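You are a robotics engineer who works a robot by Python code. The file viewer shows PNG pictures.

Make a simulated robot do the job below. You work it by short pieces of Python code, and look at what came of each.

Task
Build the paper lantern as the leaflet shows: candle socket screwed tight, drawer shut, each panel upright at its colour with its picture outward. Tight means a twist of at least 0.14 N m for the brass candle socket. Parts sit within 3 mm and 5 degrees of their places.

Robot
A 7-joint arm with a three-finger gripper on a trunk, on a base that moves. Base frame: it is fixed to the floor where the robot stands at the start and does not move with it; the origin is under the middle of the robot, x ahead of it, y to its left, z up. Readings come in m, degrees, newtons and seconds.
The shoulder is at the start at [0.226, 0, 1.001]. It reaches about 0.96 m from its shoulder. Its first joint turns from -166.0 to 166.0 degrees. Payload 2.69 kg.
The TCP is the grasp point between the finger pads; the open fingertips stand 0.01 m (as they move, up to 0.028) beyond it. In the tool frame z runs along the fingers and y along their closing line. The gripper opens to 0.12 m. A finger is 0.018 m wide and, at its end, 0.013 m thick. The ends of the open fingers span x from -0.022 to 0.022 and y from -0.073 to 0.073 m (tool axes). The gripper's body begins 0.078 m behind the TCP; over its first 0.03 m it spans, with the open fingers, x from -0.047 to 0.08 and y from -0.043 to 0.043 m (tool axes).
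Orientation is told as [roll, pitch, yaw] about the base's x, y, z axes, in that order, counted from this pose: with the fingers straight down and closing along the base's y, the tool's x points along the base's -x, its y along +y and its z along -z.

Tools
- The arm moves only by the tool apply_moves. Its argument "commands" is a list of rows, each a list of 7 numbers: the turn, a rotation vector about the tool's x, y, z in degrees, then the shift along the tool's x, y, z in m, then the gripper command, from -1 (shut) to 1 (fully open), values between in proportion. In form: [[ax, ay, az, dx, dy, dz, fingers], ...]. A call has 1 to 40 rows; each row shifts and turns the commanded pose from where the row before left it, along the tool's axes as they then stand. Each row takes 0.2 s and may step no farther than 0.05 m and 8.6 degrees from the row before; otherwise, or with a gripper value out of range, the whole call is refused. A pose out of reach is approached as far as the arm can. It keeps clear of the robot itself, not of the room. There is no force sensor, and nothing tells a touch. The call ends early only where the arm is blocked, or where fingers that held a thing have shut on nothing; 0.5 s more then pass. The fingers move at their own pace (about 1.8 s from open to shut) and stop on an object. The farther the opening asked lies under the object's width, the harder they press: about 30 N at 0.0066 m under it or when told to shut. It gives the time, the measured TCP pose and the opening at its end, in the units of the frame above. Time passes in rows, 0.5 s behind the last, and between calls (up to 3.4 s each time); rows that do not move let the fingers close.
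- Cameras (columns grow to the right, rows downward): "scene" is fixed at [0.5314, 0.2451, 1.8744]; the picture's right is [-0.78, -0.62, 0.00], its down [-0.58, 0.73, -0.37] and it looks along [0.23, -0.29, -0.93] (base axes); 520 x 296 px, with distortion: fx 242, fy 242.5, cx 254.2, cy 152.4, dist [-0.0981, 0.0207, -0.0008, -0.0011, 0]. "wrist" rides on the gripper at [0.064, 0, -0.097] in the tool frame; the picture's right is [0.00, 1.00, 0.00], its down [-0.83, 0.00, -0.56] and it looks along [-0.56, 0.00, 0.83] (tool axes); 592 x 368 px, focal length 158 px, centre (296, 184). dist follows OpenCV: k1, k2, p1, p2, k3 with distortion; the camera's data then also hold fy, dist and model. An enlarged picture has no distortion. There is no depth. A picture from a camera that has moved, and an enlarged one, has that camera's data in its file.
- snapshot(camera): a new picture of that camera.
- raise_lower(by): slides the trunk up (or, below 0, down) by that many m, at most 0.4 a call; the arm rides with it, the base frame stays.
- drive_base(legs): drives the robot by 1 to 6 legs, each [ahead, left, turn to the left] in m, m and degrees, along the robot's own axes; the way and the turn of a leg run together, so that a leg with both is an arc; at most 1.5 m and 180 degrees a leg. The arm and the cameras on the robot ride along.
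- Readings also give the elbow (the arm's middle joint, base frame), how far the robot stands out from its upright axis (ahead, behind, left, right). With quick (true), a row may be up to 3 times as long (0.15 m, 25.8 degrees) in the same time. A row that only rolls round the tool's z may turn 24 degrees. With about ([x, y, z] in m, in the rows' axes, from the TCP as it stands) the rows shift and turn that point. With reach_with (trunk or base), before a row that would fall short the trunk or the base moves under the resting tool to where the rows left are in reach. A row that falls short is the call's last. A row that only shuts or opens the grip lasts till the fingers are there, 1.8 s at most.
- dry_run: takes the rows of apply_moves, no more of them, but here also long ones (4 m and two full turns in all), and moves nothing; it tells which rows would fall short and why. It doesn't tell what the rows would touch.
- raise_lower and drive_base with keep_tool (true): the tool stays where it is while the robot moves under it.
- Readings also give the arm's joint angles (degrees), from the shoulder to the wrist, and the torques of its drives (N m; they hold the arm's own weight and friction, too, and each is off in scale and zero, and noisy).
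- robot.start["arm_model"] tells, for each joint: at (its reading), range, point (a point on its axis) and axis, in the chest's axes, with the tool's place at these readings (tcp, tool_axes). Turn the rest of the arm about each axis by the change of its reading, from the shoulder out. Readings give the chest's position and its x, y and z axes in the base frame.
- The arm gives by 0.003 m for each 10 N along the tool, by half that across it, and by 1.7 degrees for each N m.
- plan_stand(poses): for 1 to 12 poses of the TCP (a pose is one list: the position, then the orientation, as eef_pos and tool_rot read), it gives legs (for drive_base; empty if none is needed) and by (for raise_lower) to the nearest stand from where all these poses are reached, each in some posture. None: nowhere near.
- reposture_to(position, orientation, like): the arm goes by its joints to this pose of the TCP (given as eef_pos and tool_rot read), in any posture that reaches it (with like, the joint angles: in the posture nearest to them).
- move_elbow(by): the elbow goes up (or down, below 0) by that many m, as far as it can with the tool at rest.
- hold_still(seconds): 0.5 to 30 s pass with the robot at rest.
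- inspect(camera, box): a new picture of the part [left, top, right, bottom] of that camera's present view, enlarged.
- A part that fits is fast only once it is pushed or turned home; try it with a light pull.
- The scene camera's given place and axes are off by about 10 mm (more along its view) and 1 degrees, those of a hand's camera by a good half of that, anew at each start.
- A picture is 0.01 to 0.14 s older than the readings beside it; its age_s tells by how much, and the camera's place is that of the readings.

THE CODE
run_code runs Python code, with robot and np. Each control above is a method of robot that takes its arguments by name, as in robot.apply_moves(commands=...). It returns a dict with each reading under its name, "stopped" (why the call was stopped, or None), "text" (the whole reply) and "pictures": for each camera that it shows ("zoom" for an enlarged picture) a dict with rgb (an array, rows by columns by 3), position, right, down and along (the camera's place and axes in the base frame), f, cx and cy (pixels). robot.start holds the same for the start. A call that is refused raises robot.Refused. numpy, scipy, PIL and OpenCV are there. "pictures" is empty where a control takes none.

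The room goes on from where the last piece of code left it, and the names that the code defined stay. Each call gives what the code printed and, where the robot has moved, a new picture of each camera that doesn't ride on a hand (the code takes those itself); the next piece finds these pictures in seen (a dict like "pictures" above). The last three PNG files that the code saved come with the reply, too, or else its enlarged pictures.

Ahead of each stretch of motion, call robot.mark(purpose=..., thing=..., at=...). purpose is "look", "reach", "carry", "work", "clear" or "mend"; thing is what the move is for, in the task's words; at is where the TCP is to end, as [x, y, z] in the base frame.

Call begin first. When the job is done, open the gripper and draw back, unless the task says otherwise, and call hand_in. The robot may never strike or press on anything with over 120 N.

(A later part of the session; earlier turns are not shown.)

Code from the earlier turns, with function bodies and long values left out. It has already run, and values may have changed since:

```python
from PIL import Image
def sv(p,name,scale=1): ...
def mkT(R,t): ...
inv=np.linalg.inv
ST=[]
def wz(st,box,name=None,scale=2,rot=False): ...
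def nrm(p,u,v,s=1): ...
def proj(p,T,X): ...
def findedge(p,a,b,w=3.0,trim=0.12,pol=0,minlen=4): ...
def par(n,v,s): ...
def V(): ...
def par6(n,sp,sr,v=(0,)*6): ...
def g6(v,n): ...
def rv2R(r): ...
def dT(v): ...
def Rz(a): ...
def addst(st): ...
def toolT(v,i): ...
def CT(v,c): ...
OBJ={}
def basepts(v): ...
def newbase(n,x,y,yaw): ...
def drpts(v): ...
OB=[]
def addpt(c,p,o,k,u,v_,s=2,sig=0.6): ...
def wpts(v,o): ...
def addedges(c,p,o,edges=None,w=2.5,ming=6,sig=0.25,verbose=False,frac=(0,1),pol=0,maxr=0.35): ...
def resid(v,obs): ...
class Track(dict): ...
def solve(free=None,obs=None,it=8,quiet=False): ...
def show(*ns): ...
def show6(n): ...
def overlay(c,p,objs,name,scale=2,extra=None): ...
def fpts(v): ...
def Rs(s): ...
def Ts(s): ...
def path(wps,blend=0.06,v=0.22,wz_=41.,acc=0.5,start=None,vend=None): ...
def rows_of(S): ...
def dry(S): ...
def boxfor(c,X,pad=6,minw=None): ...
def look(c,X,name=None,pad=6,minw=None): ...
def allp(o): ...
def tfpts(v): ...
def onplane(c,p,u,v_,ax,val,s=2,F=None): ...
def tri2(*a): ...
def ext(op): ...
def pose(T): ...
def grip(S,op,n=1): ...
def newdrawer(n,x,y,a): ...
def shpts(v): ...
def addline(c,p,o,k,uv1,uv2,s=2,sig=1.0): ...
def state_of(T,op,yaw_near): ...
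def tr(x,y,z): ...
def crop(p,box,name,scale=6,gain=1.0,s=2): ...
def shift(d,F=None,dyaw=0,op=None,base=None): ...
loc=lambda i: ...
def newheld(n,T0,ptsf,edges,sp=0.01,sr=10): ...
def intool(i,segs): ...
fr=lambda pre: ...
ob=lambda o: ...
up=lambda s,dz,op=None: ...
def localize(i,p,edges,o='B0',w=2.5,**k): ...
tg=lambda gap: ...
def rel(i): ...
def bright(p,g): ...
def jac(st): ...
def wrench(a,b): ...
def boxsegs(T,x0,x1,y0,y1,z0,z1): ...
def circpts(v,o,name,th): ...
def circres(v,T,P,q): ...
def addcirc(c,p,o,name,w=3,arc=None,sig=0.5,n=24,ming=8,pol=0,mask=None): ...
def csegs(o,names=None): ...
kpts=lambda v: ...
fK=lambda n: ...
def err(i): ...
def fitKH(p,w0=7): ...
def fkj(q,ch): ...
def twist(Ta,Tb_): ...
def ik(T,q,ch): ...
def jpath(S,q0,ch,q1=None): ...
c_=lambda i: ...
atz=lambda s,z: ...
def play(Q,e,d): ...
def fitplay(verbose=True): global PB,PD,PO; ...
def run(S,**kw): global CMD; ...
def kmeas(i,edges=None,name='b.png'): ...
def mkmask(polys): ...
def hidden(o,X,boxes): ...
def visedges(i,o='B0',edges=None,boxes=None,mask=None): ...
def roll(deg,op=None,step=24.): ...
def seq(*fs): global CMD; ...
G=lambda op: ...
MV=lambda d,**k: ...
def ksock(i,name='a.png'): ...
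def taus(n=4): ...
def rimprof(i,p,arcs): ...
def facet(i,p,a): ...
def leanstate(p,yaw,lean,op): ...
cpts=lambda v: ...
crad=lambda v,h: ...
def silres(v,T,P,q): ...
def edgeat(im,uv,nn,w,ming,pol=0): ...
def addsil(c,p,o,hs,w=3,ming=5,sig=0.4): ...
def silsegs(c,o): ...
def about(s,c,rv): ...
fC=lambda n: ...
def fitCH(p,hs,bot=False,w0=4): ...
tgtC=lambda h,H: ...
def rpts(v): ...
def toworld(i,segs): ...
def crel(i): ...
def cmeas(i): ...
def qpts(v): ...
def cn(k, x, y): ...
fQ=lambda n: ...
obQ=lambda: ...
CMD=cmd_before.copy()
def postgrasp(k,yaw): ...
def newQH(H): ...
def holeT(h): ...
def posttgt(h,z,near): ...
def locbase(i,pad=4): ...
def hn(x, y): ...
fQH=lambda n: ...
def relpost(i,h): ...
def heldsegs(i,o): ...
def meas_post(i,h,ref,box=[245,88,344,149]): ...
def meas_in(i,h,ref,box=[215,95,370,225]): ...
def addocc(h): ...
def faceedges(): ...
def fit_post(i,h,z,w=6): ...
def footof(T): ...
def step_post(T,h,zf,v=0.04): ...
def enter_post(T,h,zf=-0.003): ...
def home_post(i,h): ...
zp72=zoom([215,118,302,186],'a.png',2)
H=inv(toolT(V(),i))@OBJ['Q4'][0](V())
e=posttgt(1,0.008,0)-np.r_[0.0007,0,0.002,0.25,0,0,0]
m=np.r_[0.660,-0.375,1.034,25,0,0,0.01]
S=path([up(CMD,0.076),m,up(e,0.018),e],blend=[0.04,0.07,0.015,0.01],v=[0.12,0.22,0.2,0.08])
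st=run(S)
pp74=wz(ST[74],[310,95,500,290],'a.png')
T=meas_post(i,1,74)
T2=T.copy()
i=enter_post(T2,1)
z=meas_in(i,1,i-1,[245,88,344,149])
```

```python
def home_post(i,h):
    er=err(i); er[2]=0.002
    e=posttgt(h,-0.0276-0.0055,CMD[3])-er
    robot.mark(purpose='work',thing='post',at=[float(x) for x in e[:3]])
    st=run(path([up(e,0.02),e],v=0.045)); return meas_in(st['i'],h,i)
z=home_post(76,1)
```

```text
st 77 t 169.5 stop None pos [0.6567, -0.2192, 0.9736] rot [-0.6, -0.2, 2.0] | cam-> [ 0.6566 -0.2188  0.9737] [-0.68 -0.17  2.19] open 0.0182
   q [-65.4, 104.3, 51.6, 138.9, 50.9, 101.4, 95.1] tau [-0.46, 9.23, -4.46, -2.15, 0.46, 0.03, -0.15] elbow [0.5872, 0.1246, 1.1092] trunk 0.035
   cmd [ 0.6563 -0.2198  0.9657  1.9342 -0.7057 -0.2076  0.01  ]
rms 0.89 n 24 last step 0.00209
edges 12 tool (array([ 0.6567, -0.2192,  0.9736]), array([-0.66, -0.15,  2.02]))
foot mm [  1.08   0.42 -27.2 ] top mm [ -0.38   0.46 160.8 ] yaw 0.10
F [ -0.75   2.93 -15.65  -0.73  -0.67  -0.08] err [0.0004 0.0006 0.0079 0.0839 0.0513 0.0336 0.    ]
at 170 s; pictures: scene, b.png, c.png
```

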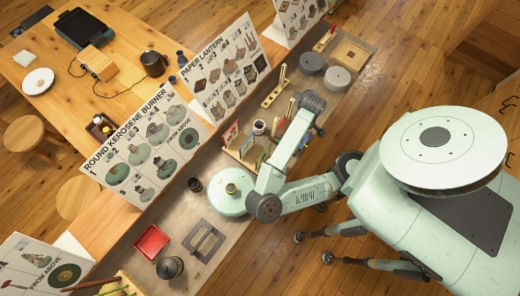

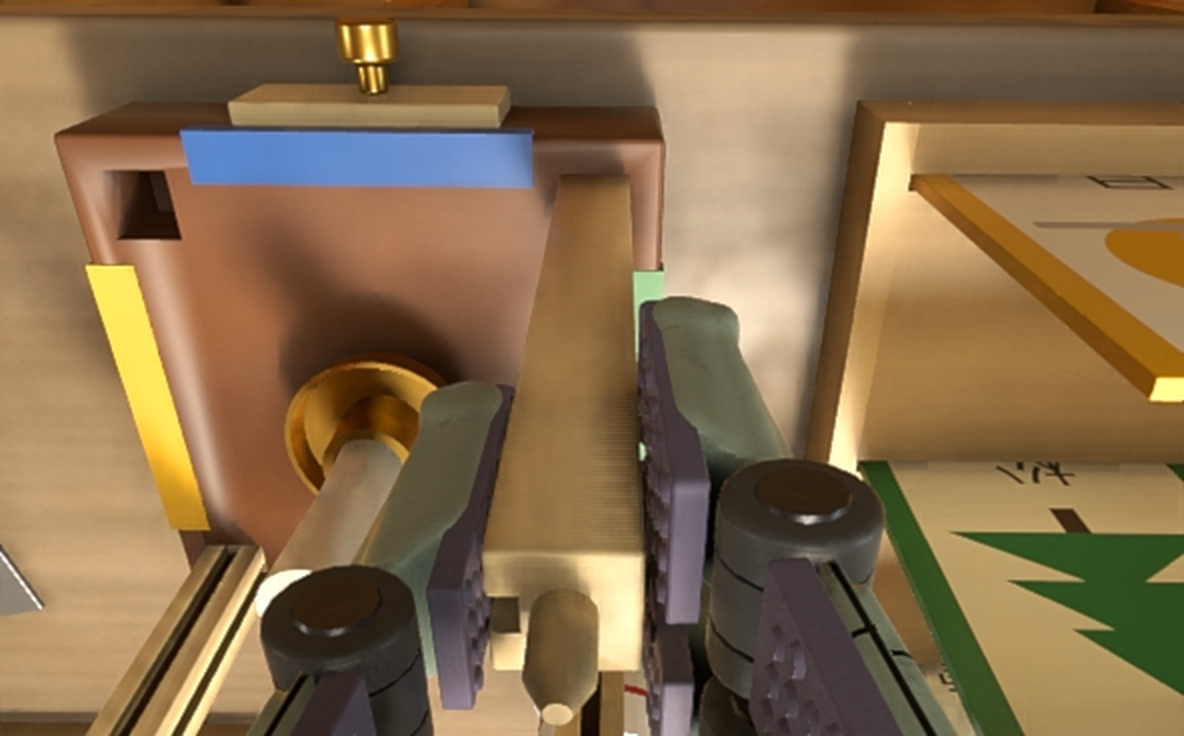

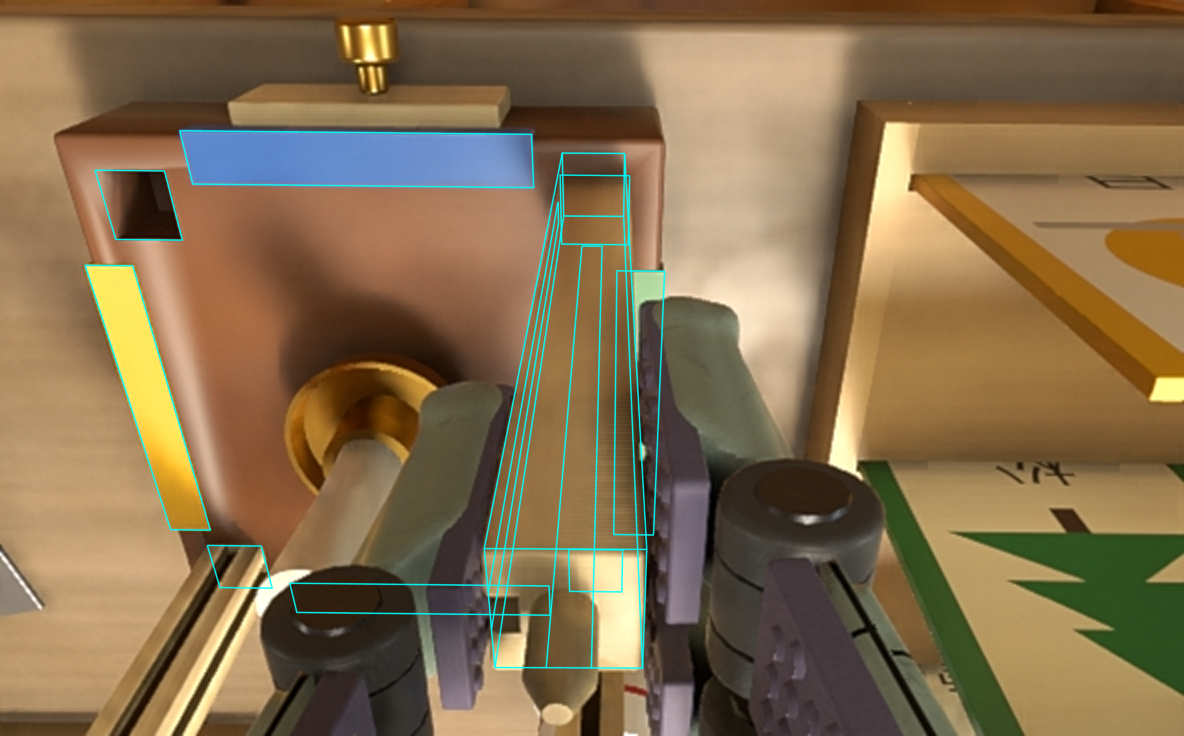

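```python
pp77=wz(ST[77],[310,95,530,300],'a.png')
robot.mark(purpose='clear',thing='post',at=[float(CMD[0]),float(CMD[1]),float(CMD[2]+0.004)])
st=run(seq(MV([0,0,0.004]),G(0.036))); addocc(1)
e=postgrasp(3,90); e[0]-=0.0016; print(e)
S=path([shift([0,0,0.085]),shift([-0.04,0.02,0.085],base=e),up(e,0.066),e],blend=[0.025,0.04,0.02,0.02]); dry(S); print(S[:,:4])
robot.mark(purpose='reach',thing='post',at=[float(x) for x in e[:3]])
st=run(S); i=st['i']
z=wz(st,[215,95,370,225],'b.png'); overlay(i,z,['Q3','R'],'c.png')
```

```text
st 78 t 170.4 stop None pos [0.6573, -0.2195, 0.9725] rot [-0.7, -0.1, 2.0] | cam-> [ 0.6562 -0.2201  0.9711] [-0.63 -0.04  2.17] open 0.0356
   q [-65.4, 104.2, 51.6, 139.2, 51.0, 101.4, 95.0] tau [-0.6, 10.17, -7.76, -4.74, 0.0, 0.16, -0.12] elbow [0.5877, 0.1242, 1.1127] trunk 0.035
   cmd [ 0.6563 -0.2198  0.9697  1.9342 -0.7057 -0.2076  0.036 ]
[ 0.9281 -0.4818  0.9582 91.8192  0.      0.      0.036 ]
18 rows: every row is in reach
[[ 0.6563 -0.2198  0.9697  1.9342]
 [ 0.6563 -0.2198  0.9786  1.9342]
 [ 0.6563 -0.2198  1.0055  1.9342]
 [ 0.659  -0.2227  1.0455  2.9946]
 [ 0.6789 -0.2434  1.0536 10.6992]
 [ 0.6989 -0.2643  1.0526 18.4589]
 [ 0.7189 -0.2852  1.0516 26.2186]
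 [ 0.739  -0.3061  1.0506 33.9783]
 [ 0.759  -0.327   1.0496 41.738 ]
 [ 0.779  -0.3478  1.0486 49.4977]
 [ 0.799  -0.3687  1.0476 57.2574]
 [ 0.819  -0.3896  1.0466 65.0171]
 [ 0.839  -0.4105  1.0456 72.7768]
 [ 0.859  -0.4314  1.0446 80.5365]
 [ 0.8827 -0.4541  1.0419 88.2962]
 [ 0.9158 -0.4756  1.0297 91.8192]
 [ 0.9281 -0.4818  0.994  91.8192]
 [ 0.9281 -0.4818  0.9672 91.8192]
 [ 0.9281 -0.4818  0.9582 91.8192]]
st 79 t 174.6 stop None pos [0.9281, -0.4811, 0.9607] rot [-0.1, -0.1, 91.6] | cam-> [ 0.9282 -0.4816  0.96  ] [-0.17 -0.13 91.84] open 0.0356
   q [-7.0, 111.5, 88.7, 71.7, 70.0, 97.9, 22.1] tau [-0.62, 20.08, -10.74, -2.5, -0.02, 0.06, -0.06] elbow [0.7555, -0.1703, 1.135] trunk 0.035
   cmd [ 0.9281 -0.4818  0.9582 91.8192  0.      0.      0.036 ]
at 175 s; pictures: scene, a.png, b.png, c.png
```

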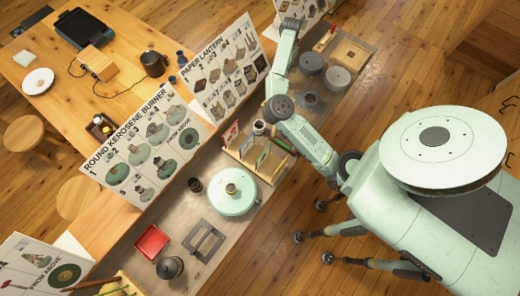

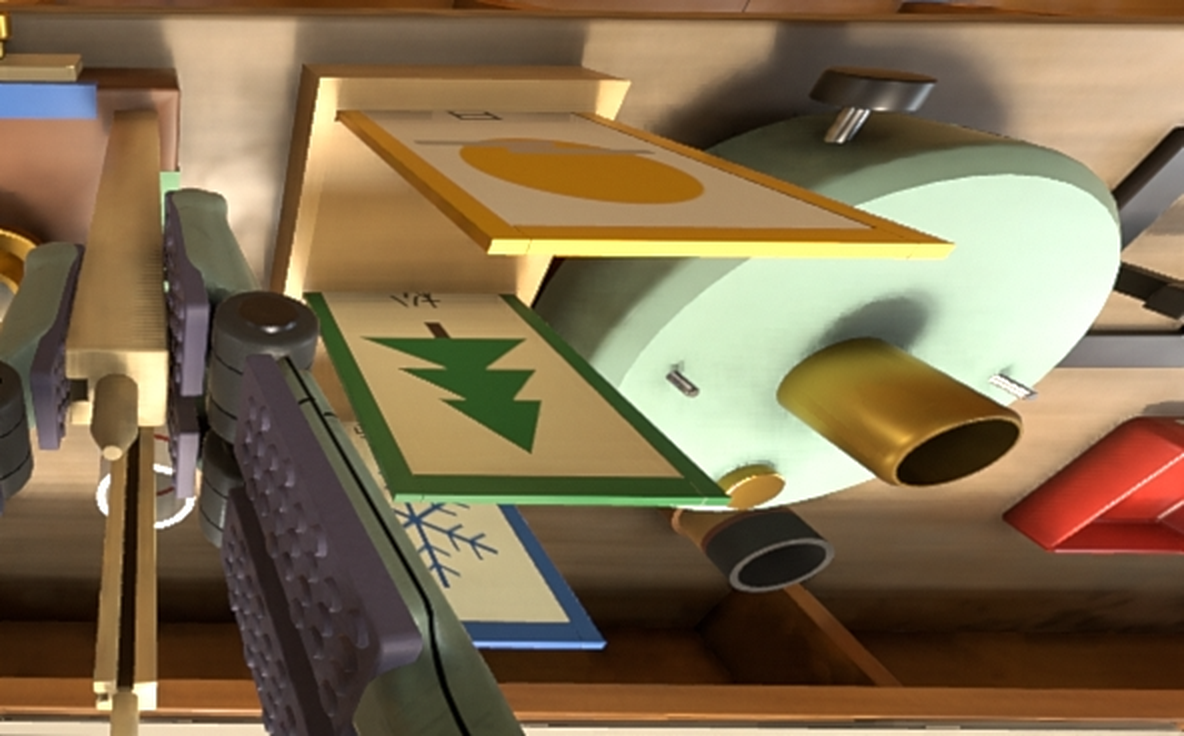

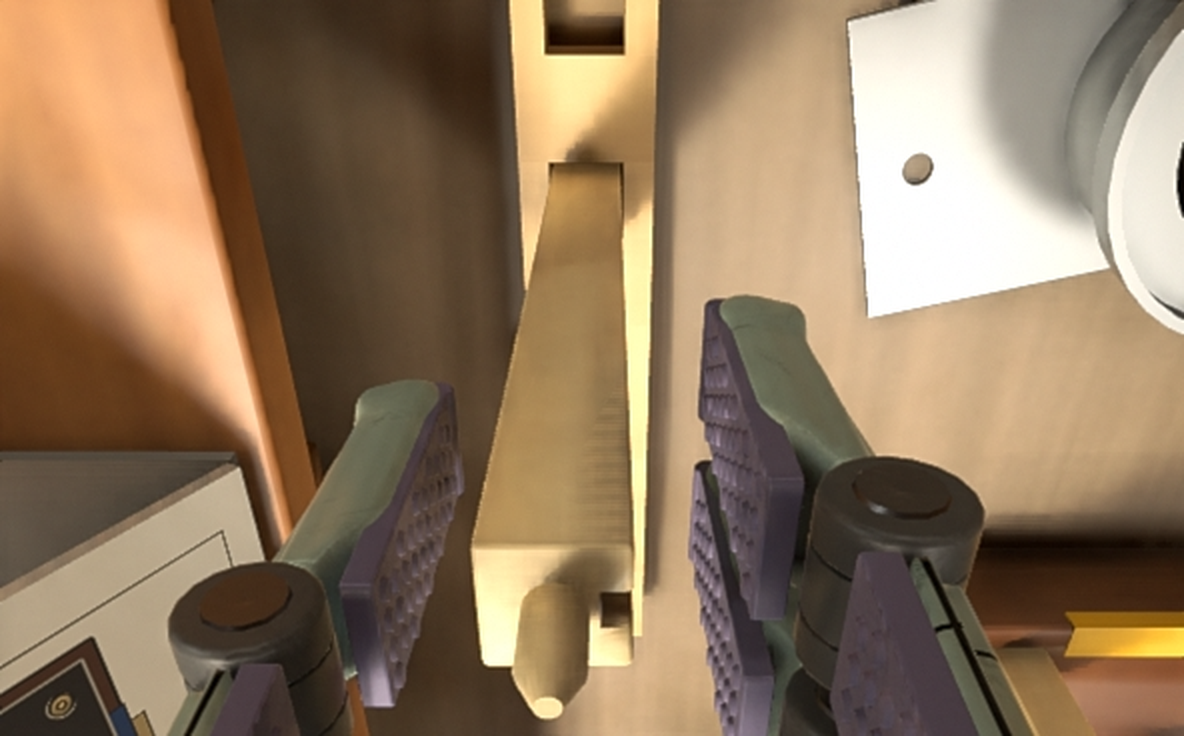

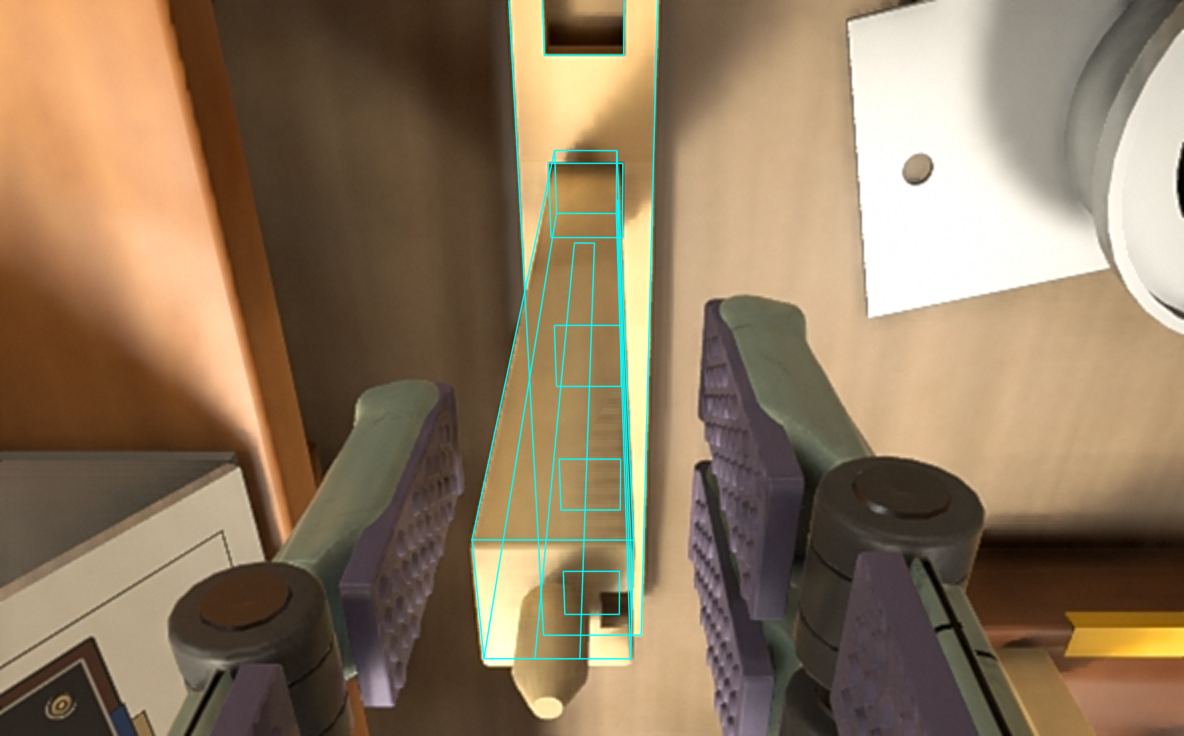

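```python
st=run(seq(MV([0.001,0,0],op=0.030),G(0.010))); i=st['i']
z0=wz(st,[215,95,370,225],'a.png')
H=inv(toolT(V(),i))@OBJ['Q3'][0](V()); print(H)
H[2,3]=-0.012; newQH(H); eF,eT,eB=faceedges()
assert 0.016<st['r']['opening']<0.020 if 'opening' in st['r'] else True
e=posttgt(2,0.008,0)-np.r_[-0.0005,0.001,0.002,-0.1,0.25,0,0]; print(e)
m=np.r_[0.72,-0.392,1.034,20,0,0,0.01]
S=path([up(CMD,0.076),m,up(e,0.018),e],blend=[0.04,0.05,0.015,0.01],v=[0.12,0.22,0.2,0.08]); dry(S)
robot.mark(purpose='carry',thing='post',at=[float(x) for x in e[:3]])
st=run(S); i=st['i']
p=locbase(i); zw=wz(st,[215,95,370,225],'a.png'); z=wz(st,[245,88,344,149],'b.png'); addedges('T',zw,'QH',eT,w=5); T=fit_post(i,2,z)
overlay(i,zw,['B0'],'a.png',2,extra=heldsegs(i,'QH'))
```

```text
st 80 t 175.8 stop None pos [0.9297, -0.48, 0.9603] rot [-0.1, -0.1, 91.6] | cam-> [ 0.9283 -0.4817  0.9603] [-0.08 -0.16 91.86] open 0.0178
   q [-7.0, 111.5, 88.7, 71.6, 70.0, 97.9, 22.2] tau [-0.29, 20.87, -10.62, -2.99, -0.01, 0.09, -0.16] elbow [0.7559, -0.1673, 1.133] trunk 0.035
   cmd [ 0.9291 -0.4818  0.9582 91.8192  0.      0.      0.01  ]
[[-1.     -0.0001 -0.0035  0.001 ]
 [-0.0001  1.      0.0007 -0.0008]
 [ 0.0035  0.0007 -1.     -0.0115]
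 [ 0.      0.      0.      1.    ]]
[ 0.6605 -0.3406  1.0073  1.9506 -0.25    0.      0.01  ]
16 rows: every row is in reach
st 81 t 179.4 stop None pos [0.6607, -0.3391, 1.0094] rot [-0.2, -0.1, 2.1] | cam-> [ 0.6608 -0.3385  1.0084] [-0.24 -0.15  2.33] open 0.0178
   q [-35.8, 106.6, 53.1, 128.0, 53.1, 105.9, 74.9] tau [0.15, 11.99, -8.17, -4.35, -0.11, 0.06, -0.17] elbow [0.7118, -0.0021, 1.1254] trunk 0.035
   cmd [ 0.6605 -0.3406  1.0073  1.9506 -0.25    0.      0.01  ]
rms 0.30 n 14 last step 2.06e-06
edges 7 tool (array([ 0.6609, -0.3389,  1.0088]), array([-0.23, -0.17,  2.09]))
rms 0.61 n 6 last step 2.04e-05
rms 0.39 n 6 last step 5.65e-07
3 edges; inhand [-0.34 -0.06 -0.12 -0.03  0.37  0.16]
foot mm [-0.12 -0.24  7.41] top mm [  0.53   0.62 195.42] yaw 0.40
at 179 s; pictures: scene, b.png, c.png, a.png
```

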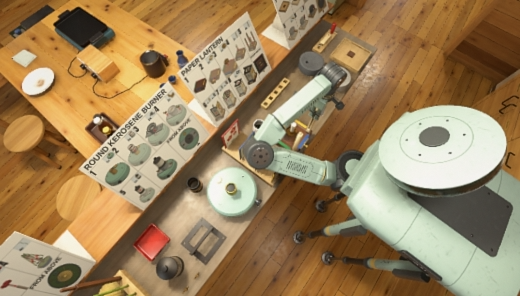

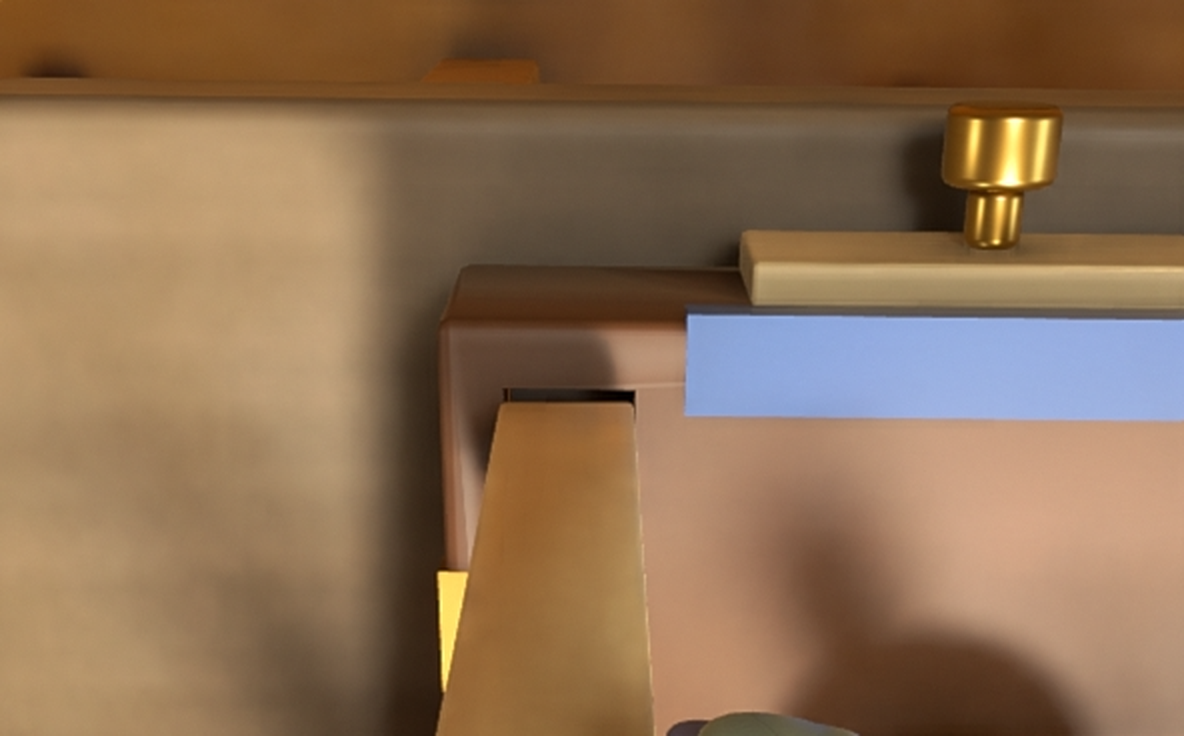

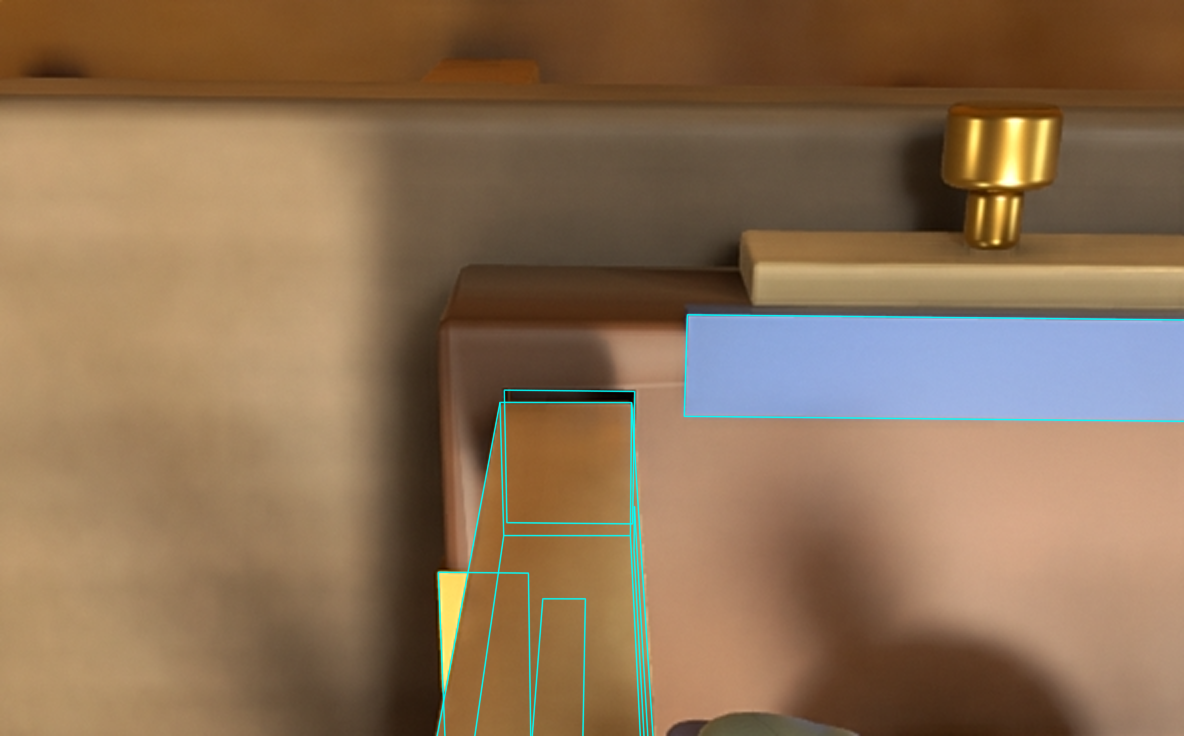

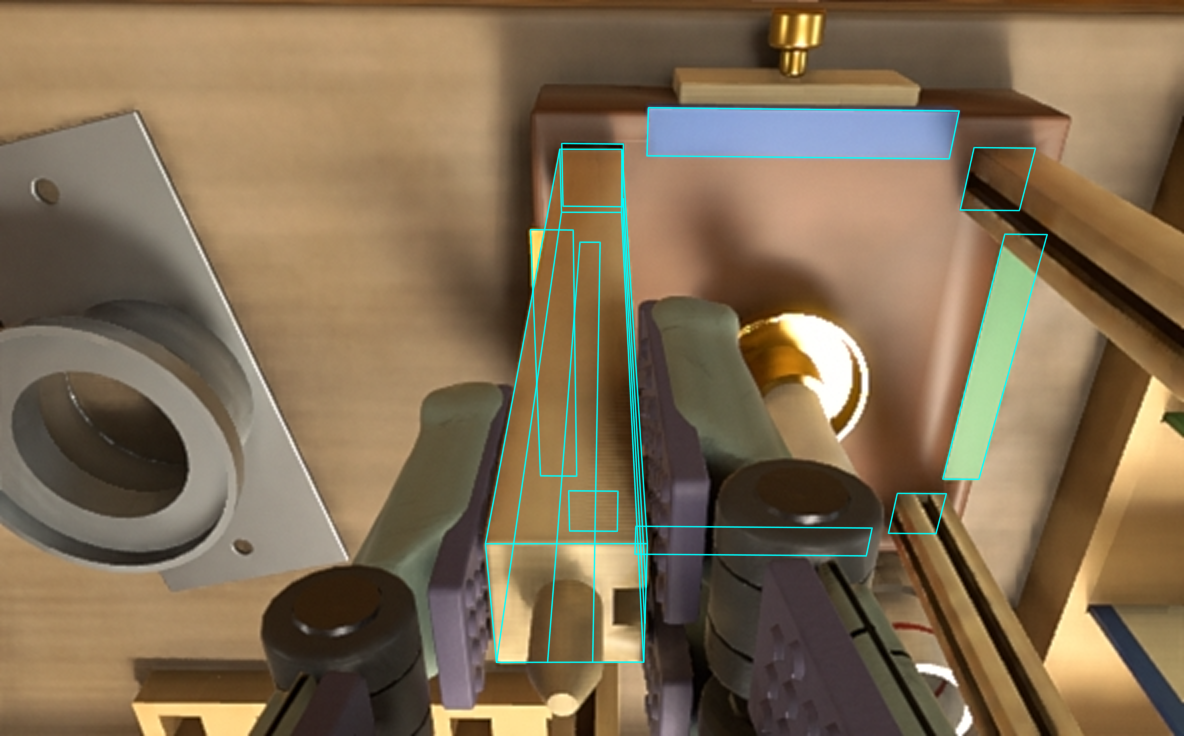

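```python
addpt('T',zw,'QH','tip',561,704)
i=step_post(T,2,0.0015); T=meas_post(i,2,81); Image.open('c.png').save('a.png')
if np.abs(footof(T)[:2]).max()<0.0012:
    i=enter_post(T,2); z=meas_in(i,2,i-1,[245,88,344,149])
```

```text
st 82 t 180.2 stop None pos [0.6618, -0.3401, 1.0026] rot [-0.3, -0.1, 1.6] | cam-> [ 0.6605 -0.3408  1.0013] [-0.16  0.04  1.76] open 0.0178
   q [-38.0, 109.1, 55.1, 128.7, 52.7, 102.4, 77.5] tau [-0.95, 11.69, -8.84, -5.05, 0.08, 0.12, -0.15] elbow [0.6988, 0.007, 1.1374] trunk 0.035
   cmd [ 0.6606 -0.3403  1.0014  1.5528 -0.25    0.      0.01  ]
rms 0.38 n 14 last step 5.7e-06
edges 7 tool (array([ 0.6612, -0.3401,  1.0023]), array([-0.15, -0.1 ,  1.61]))
rms 0.89 n 8 last step 0.00207
3 edges; inhand [-0.36 -0.22 -0.28  0.06  0.33  0.07]
foot mm [-0.01 -1.07  0.72] top mm [  0.74  -0.79 188.72] yaw -0.17
F [ 1.15  3.67  1.7  -0.84  0.06 -0.02]
st 83 t 181.1 stop None pos [0.6611, -0.3381, 0.9998] rot [-0.4, -0.1, 1.6] | cam-> [ 0.6609 -0.3379  0.9986] [-0.39 -0.19  1.83] open 0.0178
   q [-38.5, 108.6, 55.1, 129.4, 53.1, 102.1, 77.4] tau [-0.84, 11.33, -9.13, -4.4, 0.0, 0.27, -0.18] elbow [0.6971, 0.0103, 1.136] trunk 0.035
   cmd [ 0.6606 -0.3392  0.9976  1.5528 -0.25    0.      0.01  ]
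rms 0.36 n 14 last step 8.61e-06
edges 7 tool (array([ 0.661, -0.338,  0.999]), array([-0.42, -0.15,  1.63]))
foot mm [-0.01  0.19 -2.59] top mm [  0.61   1.37 185.41] yaw -0.16
F [-1.84  1.42 -0.45 -0.18 -0.37  0.03] err [ 0.0004  0.0012  0.0013  0.0764 -0.1692 -0.158   0.    ]
at 181 s; pictures: scene, a.png, b.png, c.png
```

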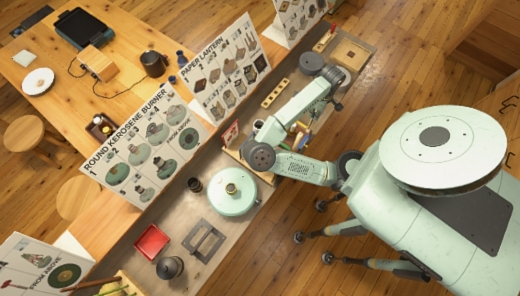

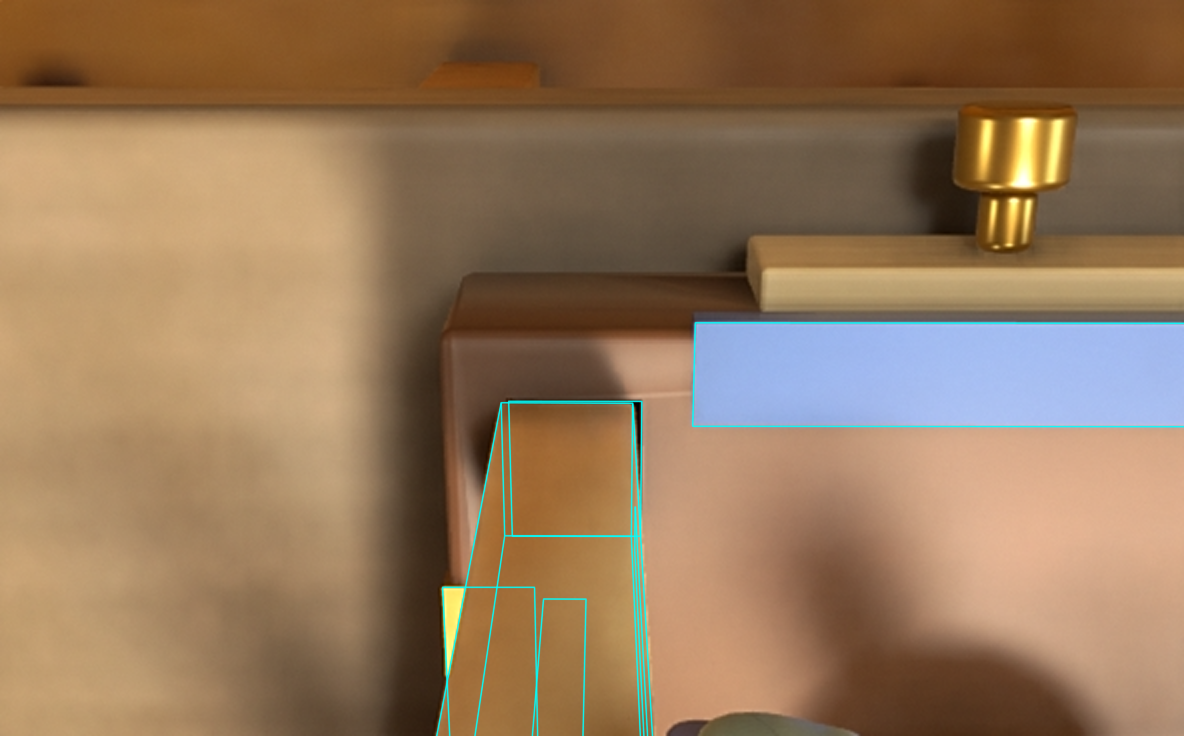

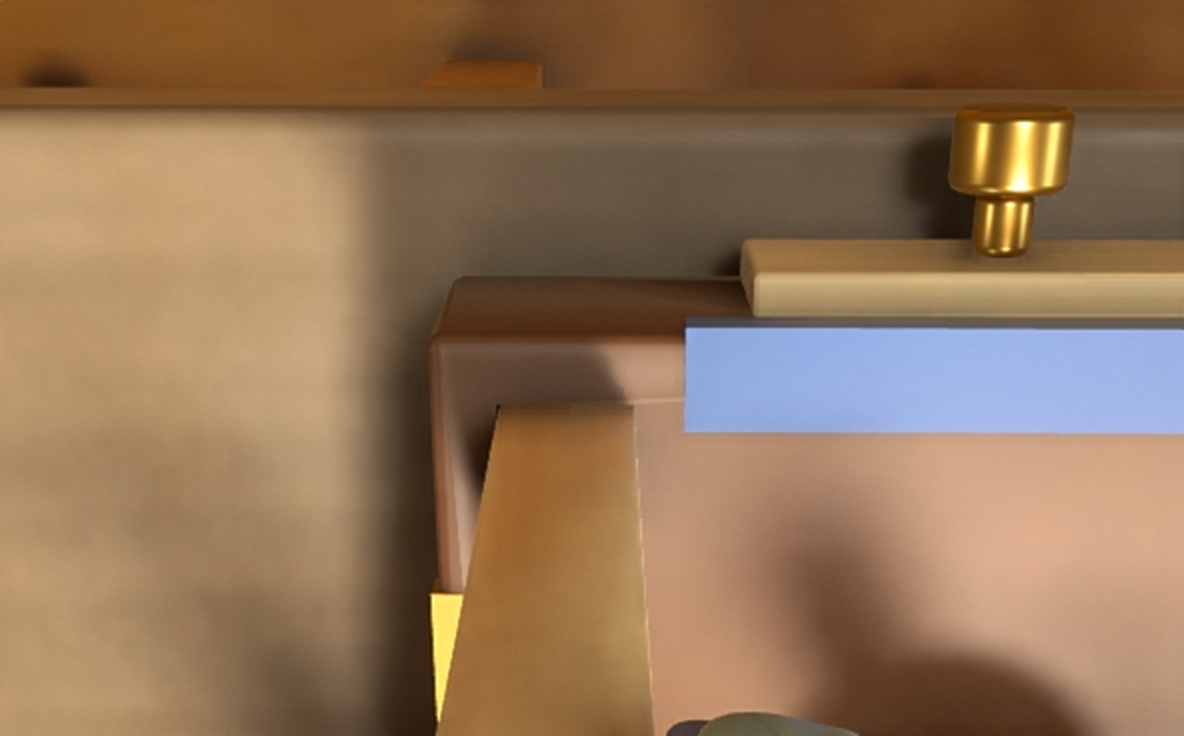

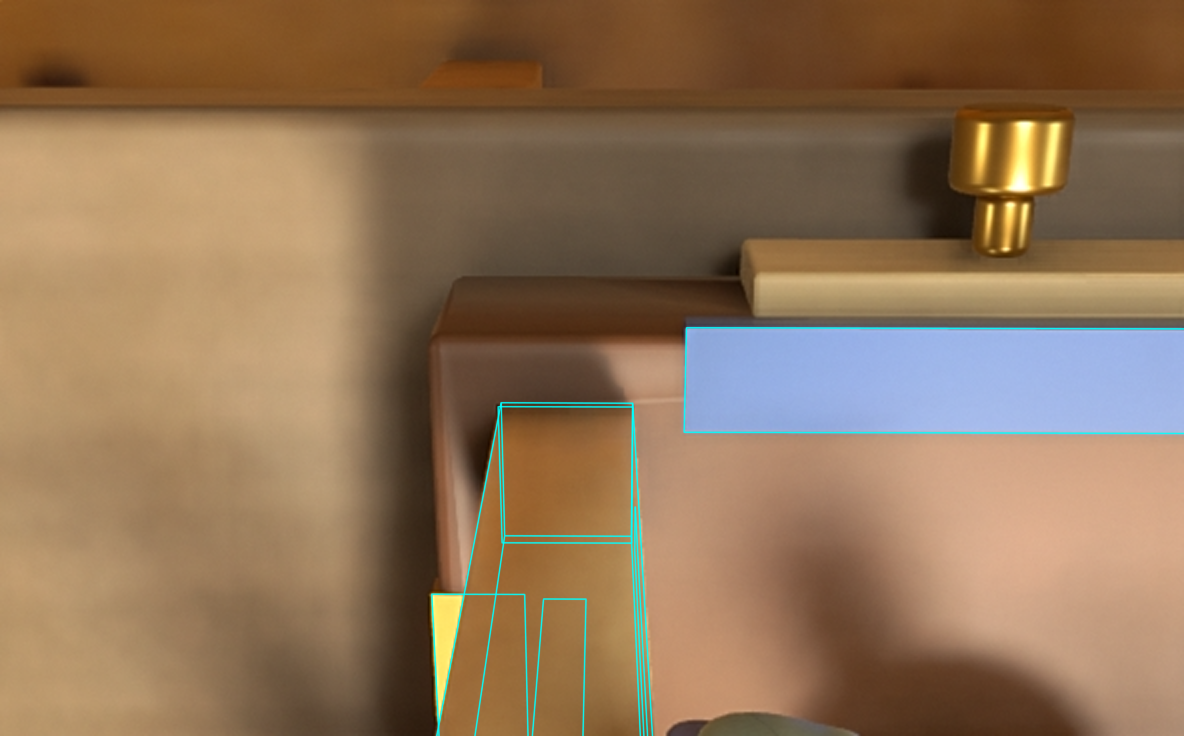

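```python
def home_post(i,h):
    er=0.5*(err(i)+err(i-1)); er[2]=0.0015
    e=posttgt(h,-0.0276-0.0055,CMD[3])-er
    robot.mark(purpose='work',thing='post',at=[float(x) for x in e[:3]])
    st=run(path([up(e,0.02),e],v=0.045)); return meas_in(st['i'],h,i)
z=home_post(83,2); sv(ST[84]['w'],'a.png',2)
```

```text
st 84 t 182.3 stop None pos [0.6614, -0.3388, 0.9745] rot [0.3, -0.4, 1.7] | cam-> [ 0.6615 -0.339   0.9738] [ 0.32 -0.36  1.91] open 0.0178
   q [-38.0, 107.3, 58.5, 131.9, 55.8, 100.3, 76.5] tau [-0.82, 10.39, -5.68, -2.21, -0.08, 0.13, -0.21] elbow [0.7046, 0.0072, 1.1285] trunk 0.035
   cmd [ 0.66   -0.34    0.967   1.7169 -0.0203 -0.2018  0.01  ]
rms 0.37 n 16 last step 1.46e-05
edges 8 tool (array([ 0.6607, -0.3394,  0.9736]), array([ 0.21, -0.28,  1.72]))
foot mm [  0.06   0.81 -27.93] top mm [  0.24  -0.08 160.07] yaw -0.07
F [  0.33  -0.79 -12.39   0.09   0.18   0.03] err [ 0.0007  0.0007  0.0067  0.0015  0.2348 -0.0687  0.    ]
at 182 s; pictures: scene, b.png, c.png, a.png
```

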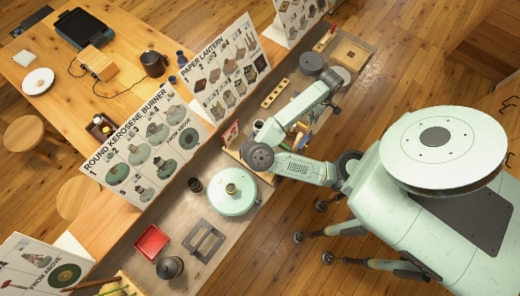

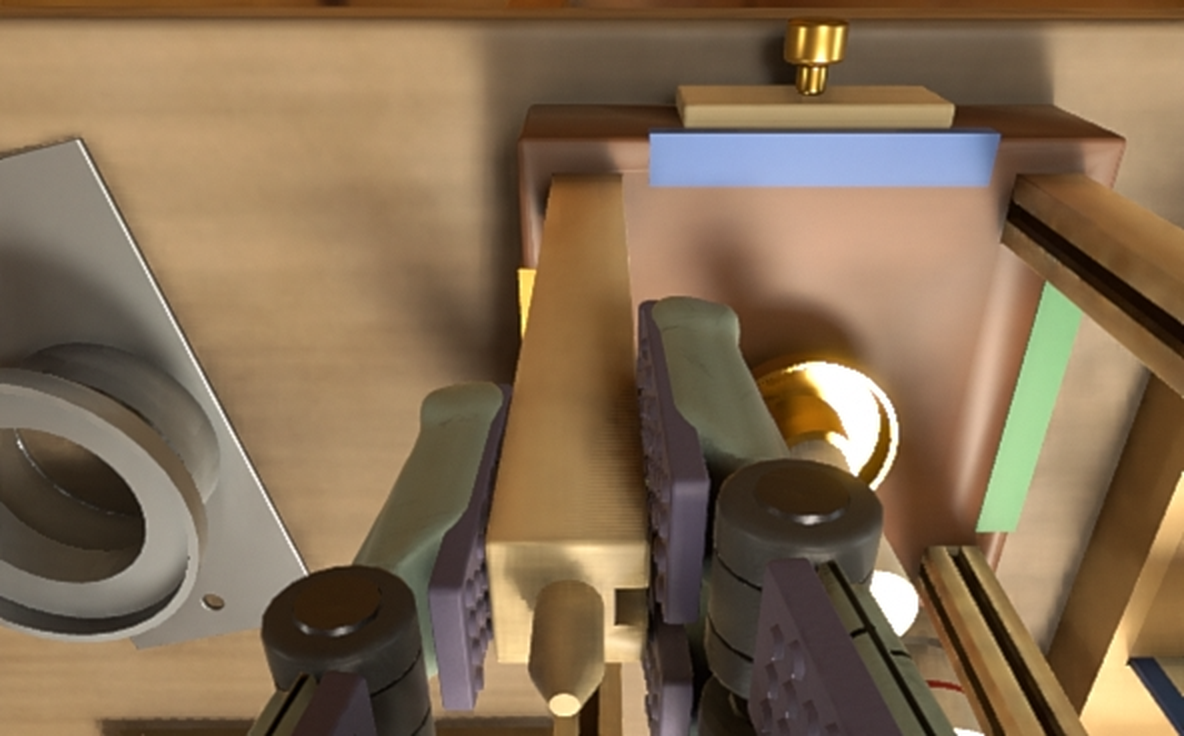

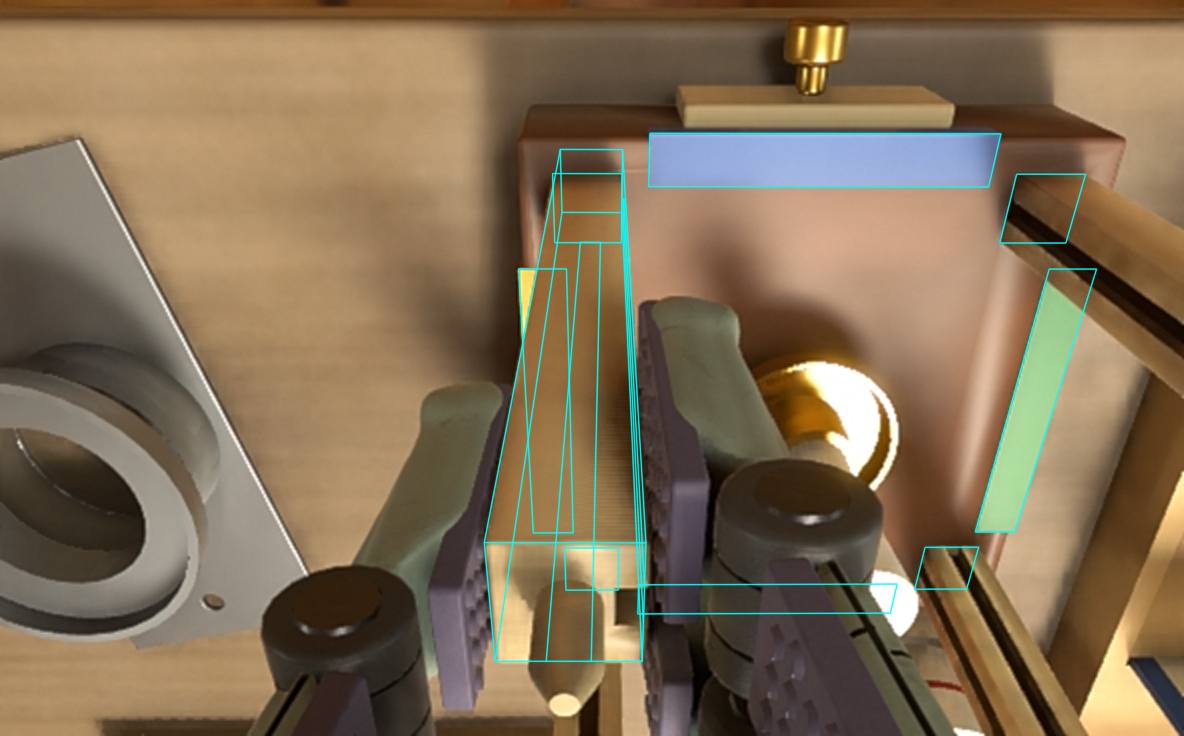

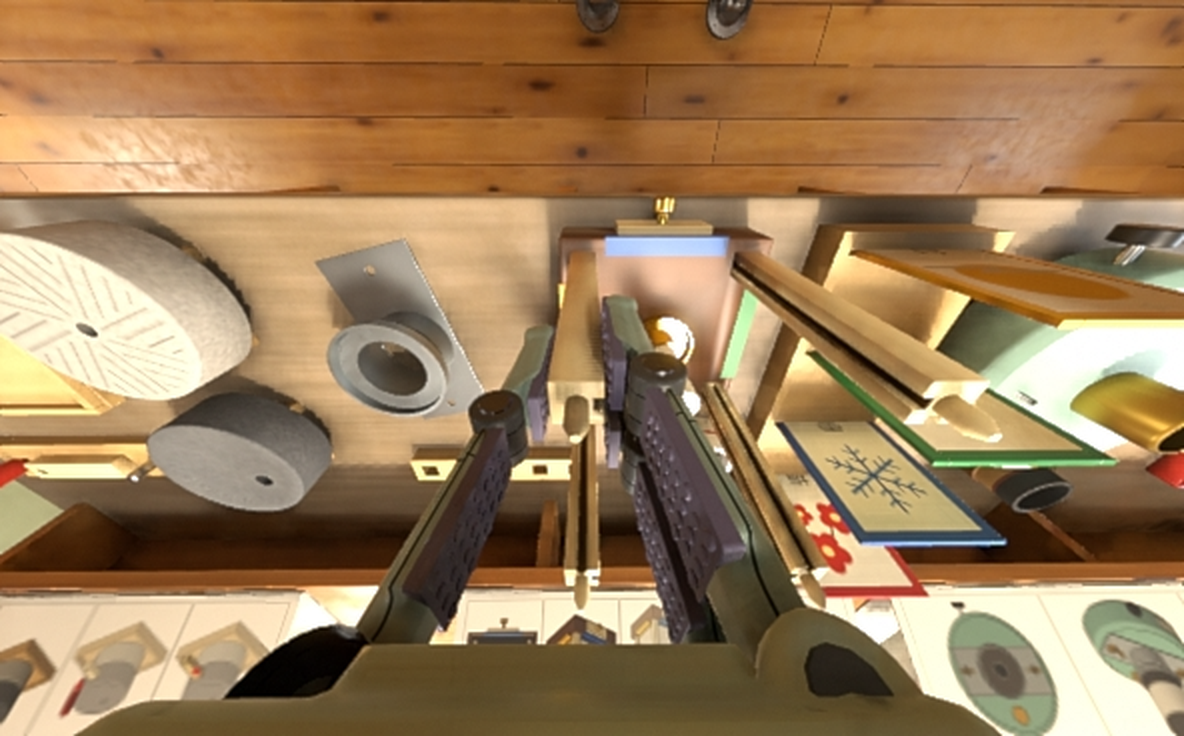

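```python
pp84=wz(ST[84],[370,105,592,310],'a.png')
par('pW',0.0545,0.003);par('pT',0.0023,0.001);par('pH',0.158,0.005);par('pB',0.009,0.003)
def ppts(v):
    P={'top':np.zeros(3),'bot':np.array([0,0,-v['pH']])}
    for a,x in(('f',1),('k',-1)):
        for b,y in(('-',-1),('+',1)):
            P['t'+a+b]=np.array([x*v['pT'],y*v['pW'],0]);P['b'+a+b]=np.array([x*v['pT'],y*v['pW'],-v['pH']])
            P['i'+a+b]=np.array([x*v['pT'],y*(v['pW']-v['pB']),-v['pB']]);P['j'+a+b]=np.array([x*v['pT'],y*(v['pW']-v['pB']),-v['pH']+v['pB']])
    return P
PE=[('t'+k,'b'+k) for k in('f-','f+','k-','k+')]+[('tf-','tf+'),('tk-','tk+'),('tf-','tk-'),('tf+','tk+'),('bf-','bf+'),('bk-','bk+'),('bf-','bk-'),('bf+','bk+')]
# corners on the picture side; local +y = world -y
cor={'Y':[((74,pp74,(466,195),2),(77,pp77,(493,240),2),('S',zp72,(786,319),2)),((74,pp74,(854,194),2),(77,pp77,(954,243),2),('S',zp72,(658,489),2))],
     'G':[((74,pp74,(402,437),2),(77,pp77,(396,495),2),('S',zp72,(634,215),2)),((74,pp74,(698,435),2),(77,pp77,(731,498),2),('S',zp72,(503,377),2))]}
for k,l in cor.items():
    for c in l: print(k,tri2(*c))
print('B',tri2((74,pp74,(603,587),2),(77,pp77,(606,643),2),('S',zp72,(357,274),2)))
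for k,uv in dict(B1=(489,115),B2=(357,274),R1=(342,13),R2=(207,166)).items(): print(k,onplane('S',zp72,*uv,2,0.942))
```

```text
Y (array([ 0.6442, -0.1341,  0.943 ]), array([0.0002, 0.0003, 0.0001]))
Y (array([ 0.6404, -0.0272,  0.9433]), array([0.0004, 0.0001, 0.0004]))
G (array([ 0.7342, -0.1308,  0.9429]), array([0.0003, 0.0003, 0.0001]))
G (array([ 0.7306, -0.0242,  0.9432]), array([0.0002, 0.0003, 0.0003]))
B (array([ 0.8195, -0.0208,  0.9436]), array([0.0007, 0.0001, 0.0006]))
B1 [ 0.8243 -0.1284  0.942 ]
B2 [ 0.8194 -0.0209  0.942 ]
R1 [ 0.9191 -0.1258  0.942 ]
R2 [ 0.9145 -0.0177  0.942 ]
at 182 s; pictures: a.png
```

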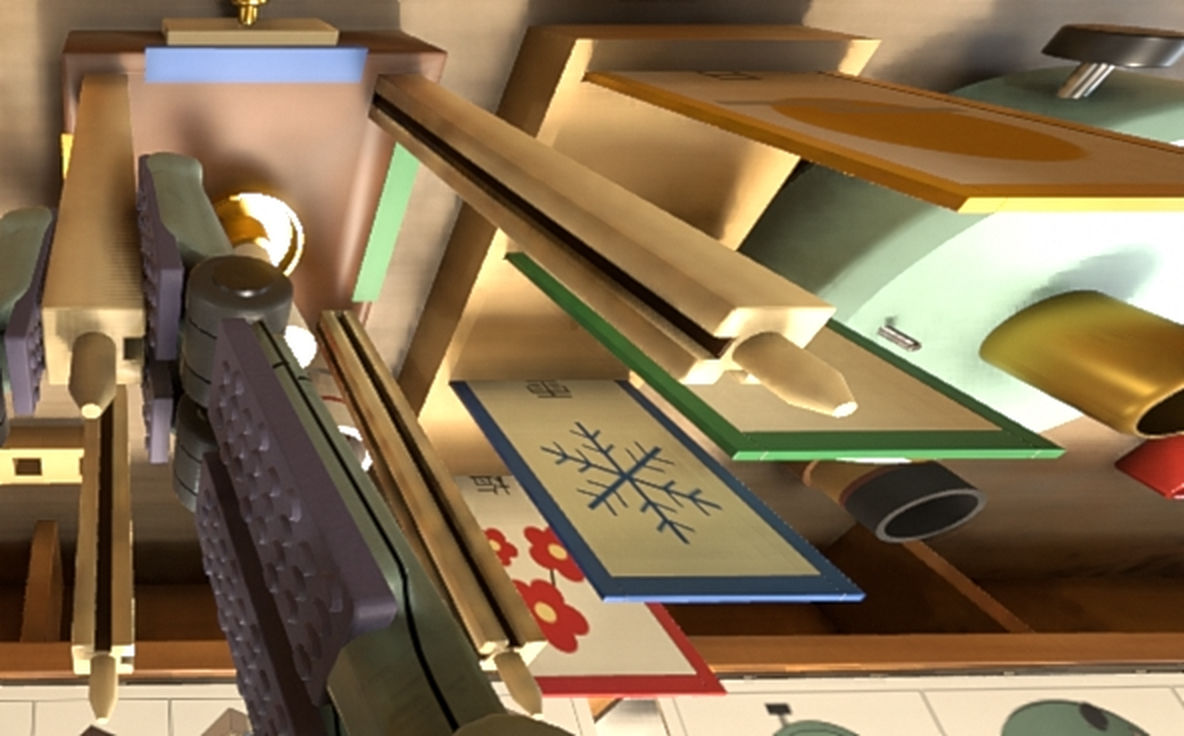

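```python
par('pW',0.0535,0.001)
P0={'Y':(0.6445,-0.0806),'G':(0.7345,-0.0774),'B':(0.8238,-0.0743),'R':(0.918,-0.0713)}
for k,(x,y) in P0.items():
    newheld('P'+k,mkT(Rz(182),[x,y,0.943]),ppts,PE,[.003,.003,.0006],[0.2,2,1])
for k,l in cor.items():
    for key,c in zip(('tf+','tf-'),l):
        for (cc,p,uv,s) in c: addpt(cc,p,'P'+k,key,*uv,sig=1.0)
for cc,p,o,key,uv in [(74,pp74,'PB','tf-',(603,587)),(77,pp77,'PB','tf-',(606,643)),('S',zp72,'PB','tf-',(357,274)),('S',zp72,'PB','tf+',(489,115)),('S',zp72,'PR','tf+',(342,13)),('S',zp72,'PR','tf-',(207,166)),(84,pp84,'PB','tf+',(609,594)),(84,pp84,'PB','tf-',(865,594)),(84,pp84,'PR','tf-',(726,690))]:
    addpt(cc,p,o,key,*uv,sig=1.0)
PN=['PY','PG','PB','PR']; obP=lambda:[q for q in OB if q['o'] in PN]
fP=lambda n:n[:3] in('PY_','PG_','PB_','PR_') or n in('pW','pT')
solve(fP,obP())
overlay(84,pp84,PN,'a.png');overlay(77,pp77,PN,'b.png');overlay('S',zp72,PN,'c.png')
```

```text
rms 0.39 n 42 last step 4.22e-05
at 182 s; pictures: a.png, b.png, c.png
```

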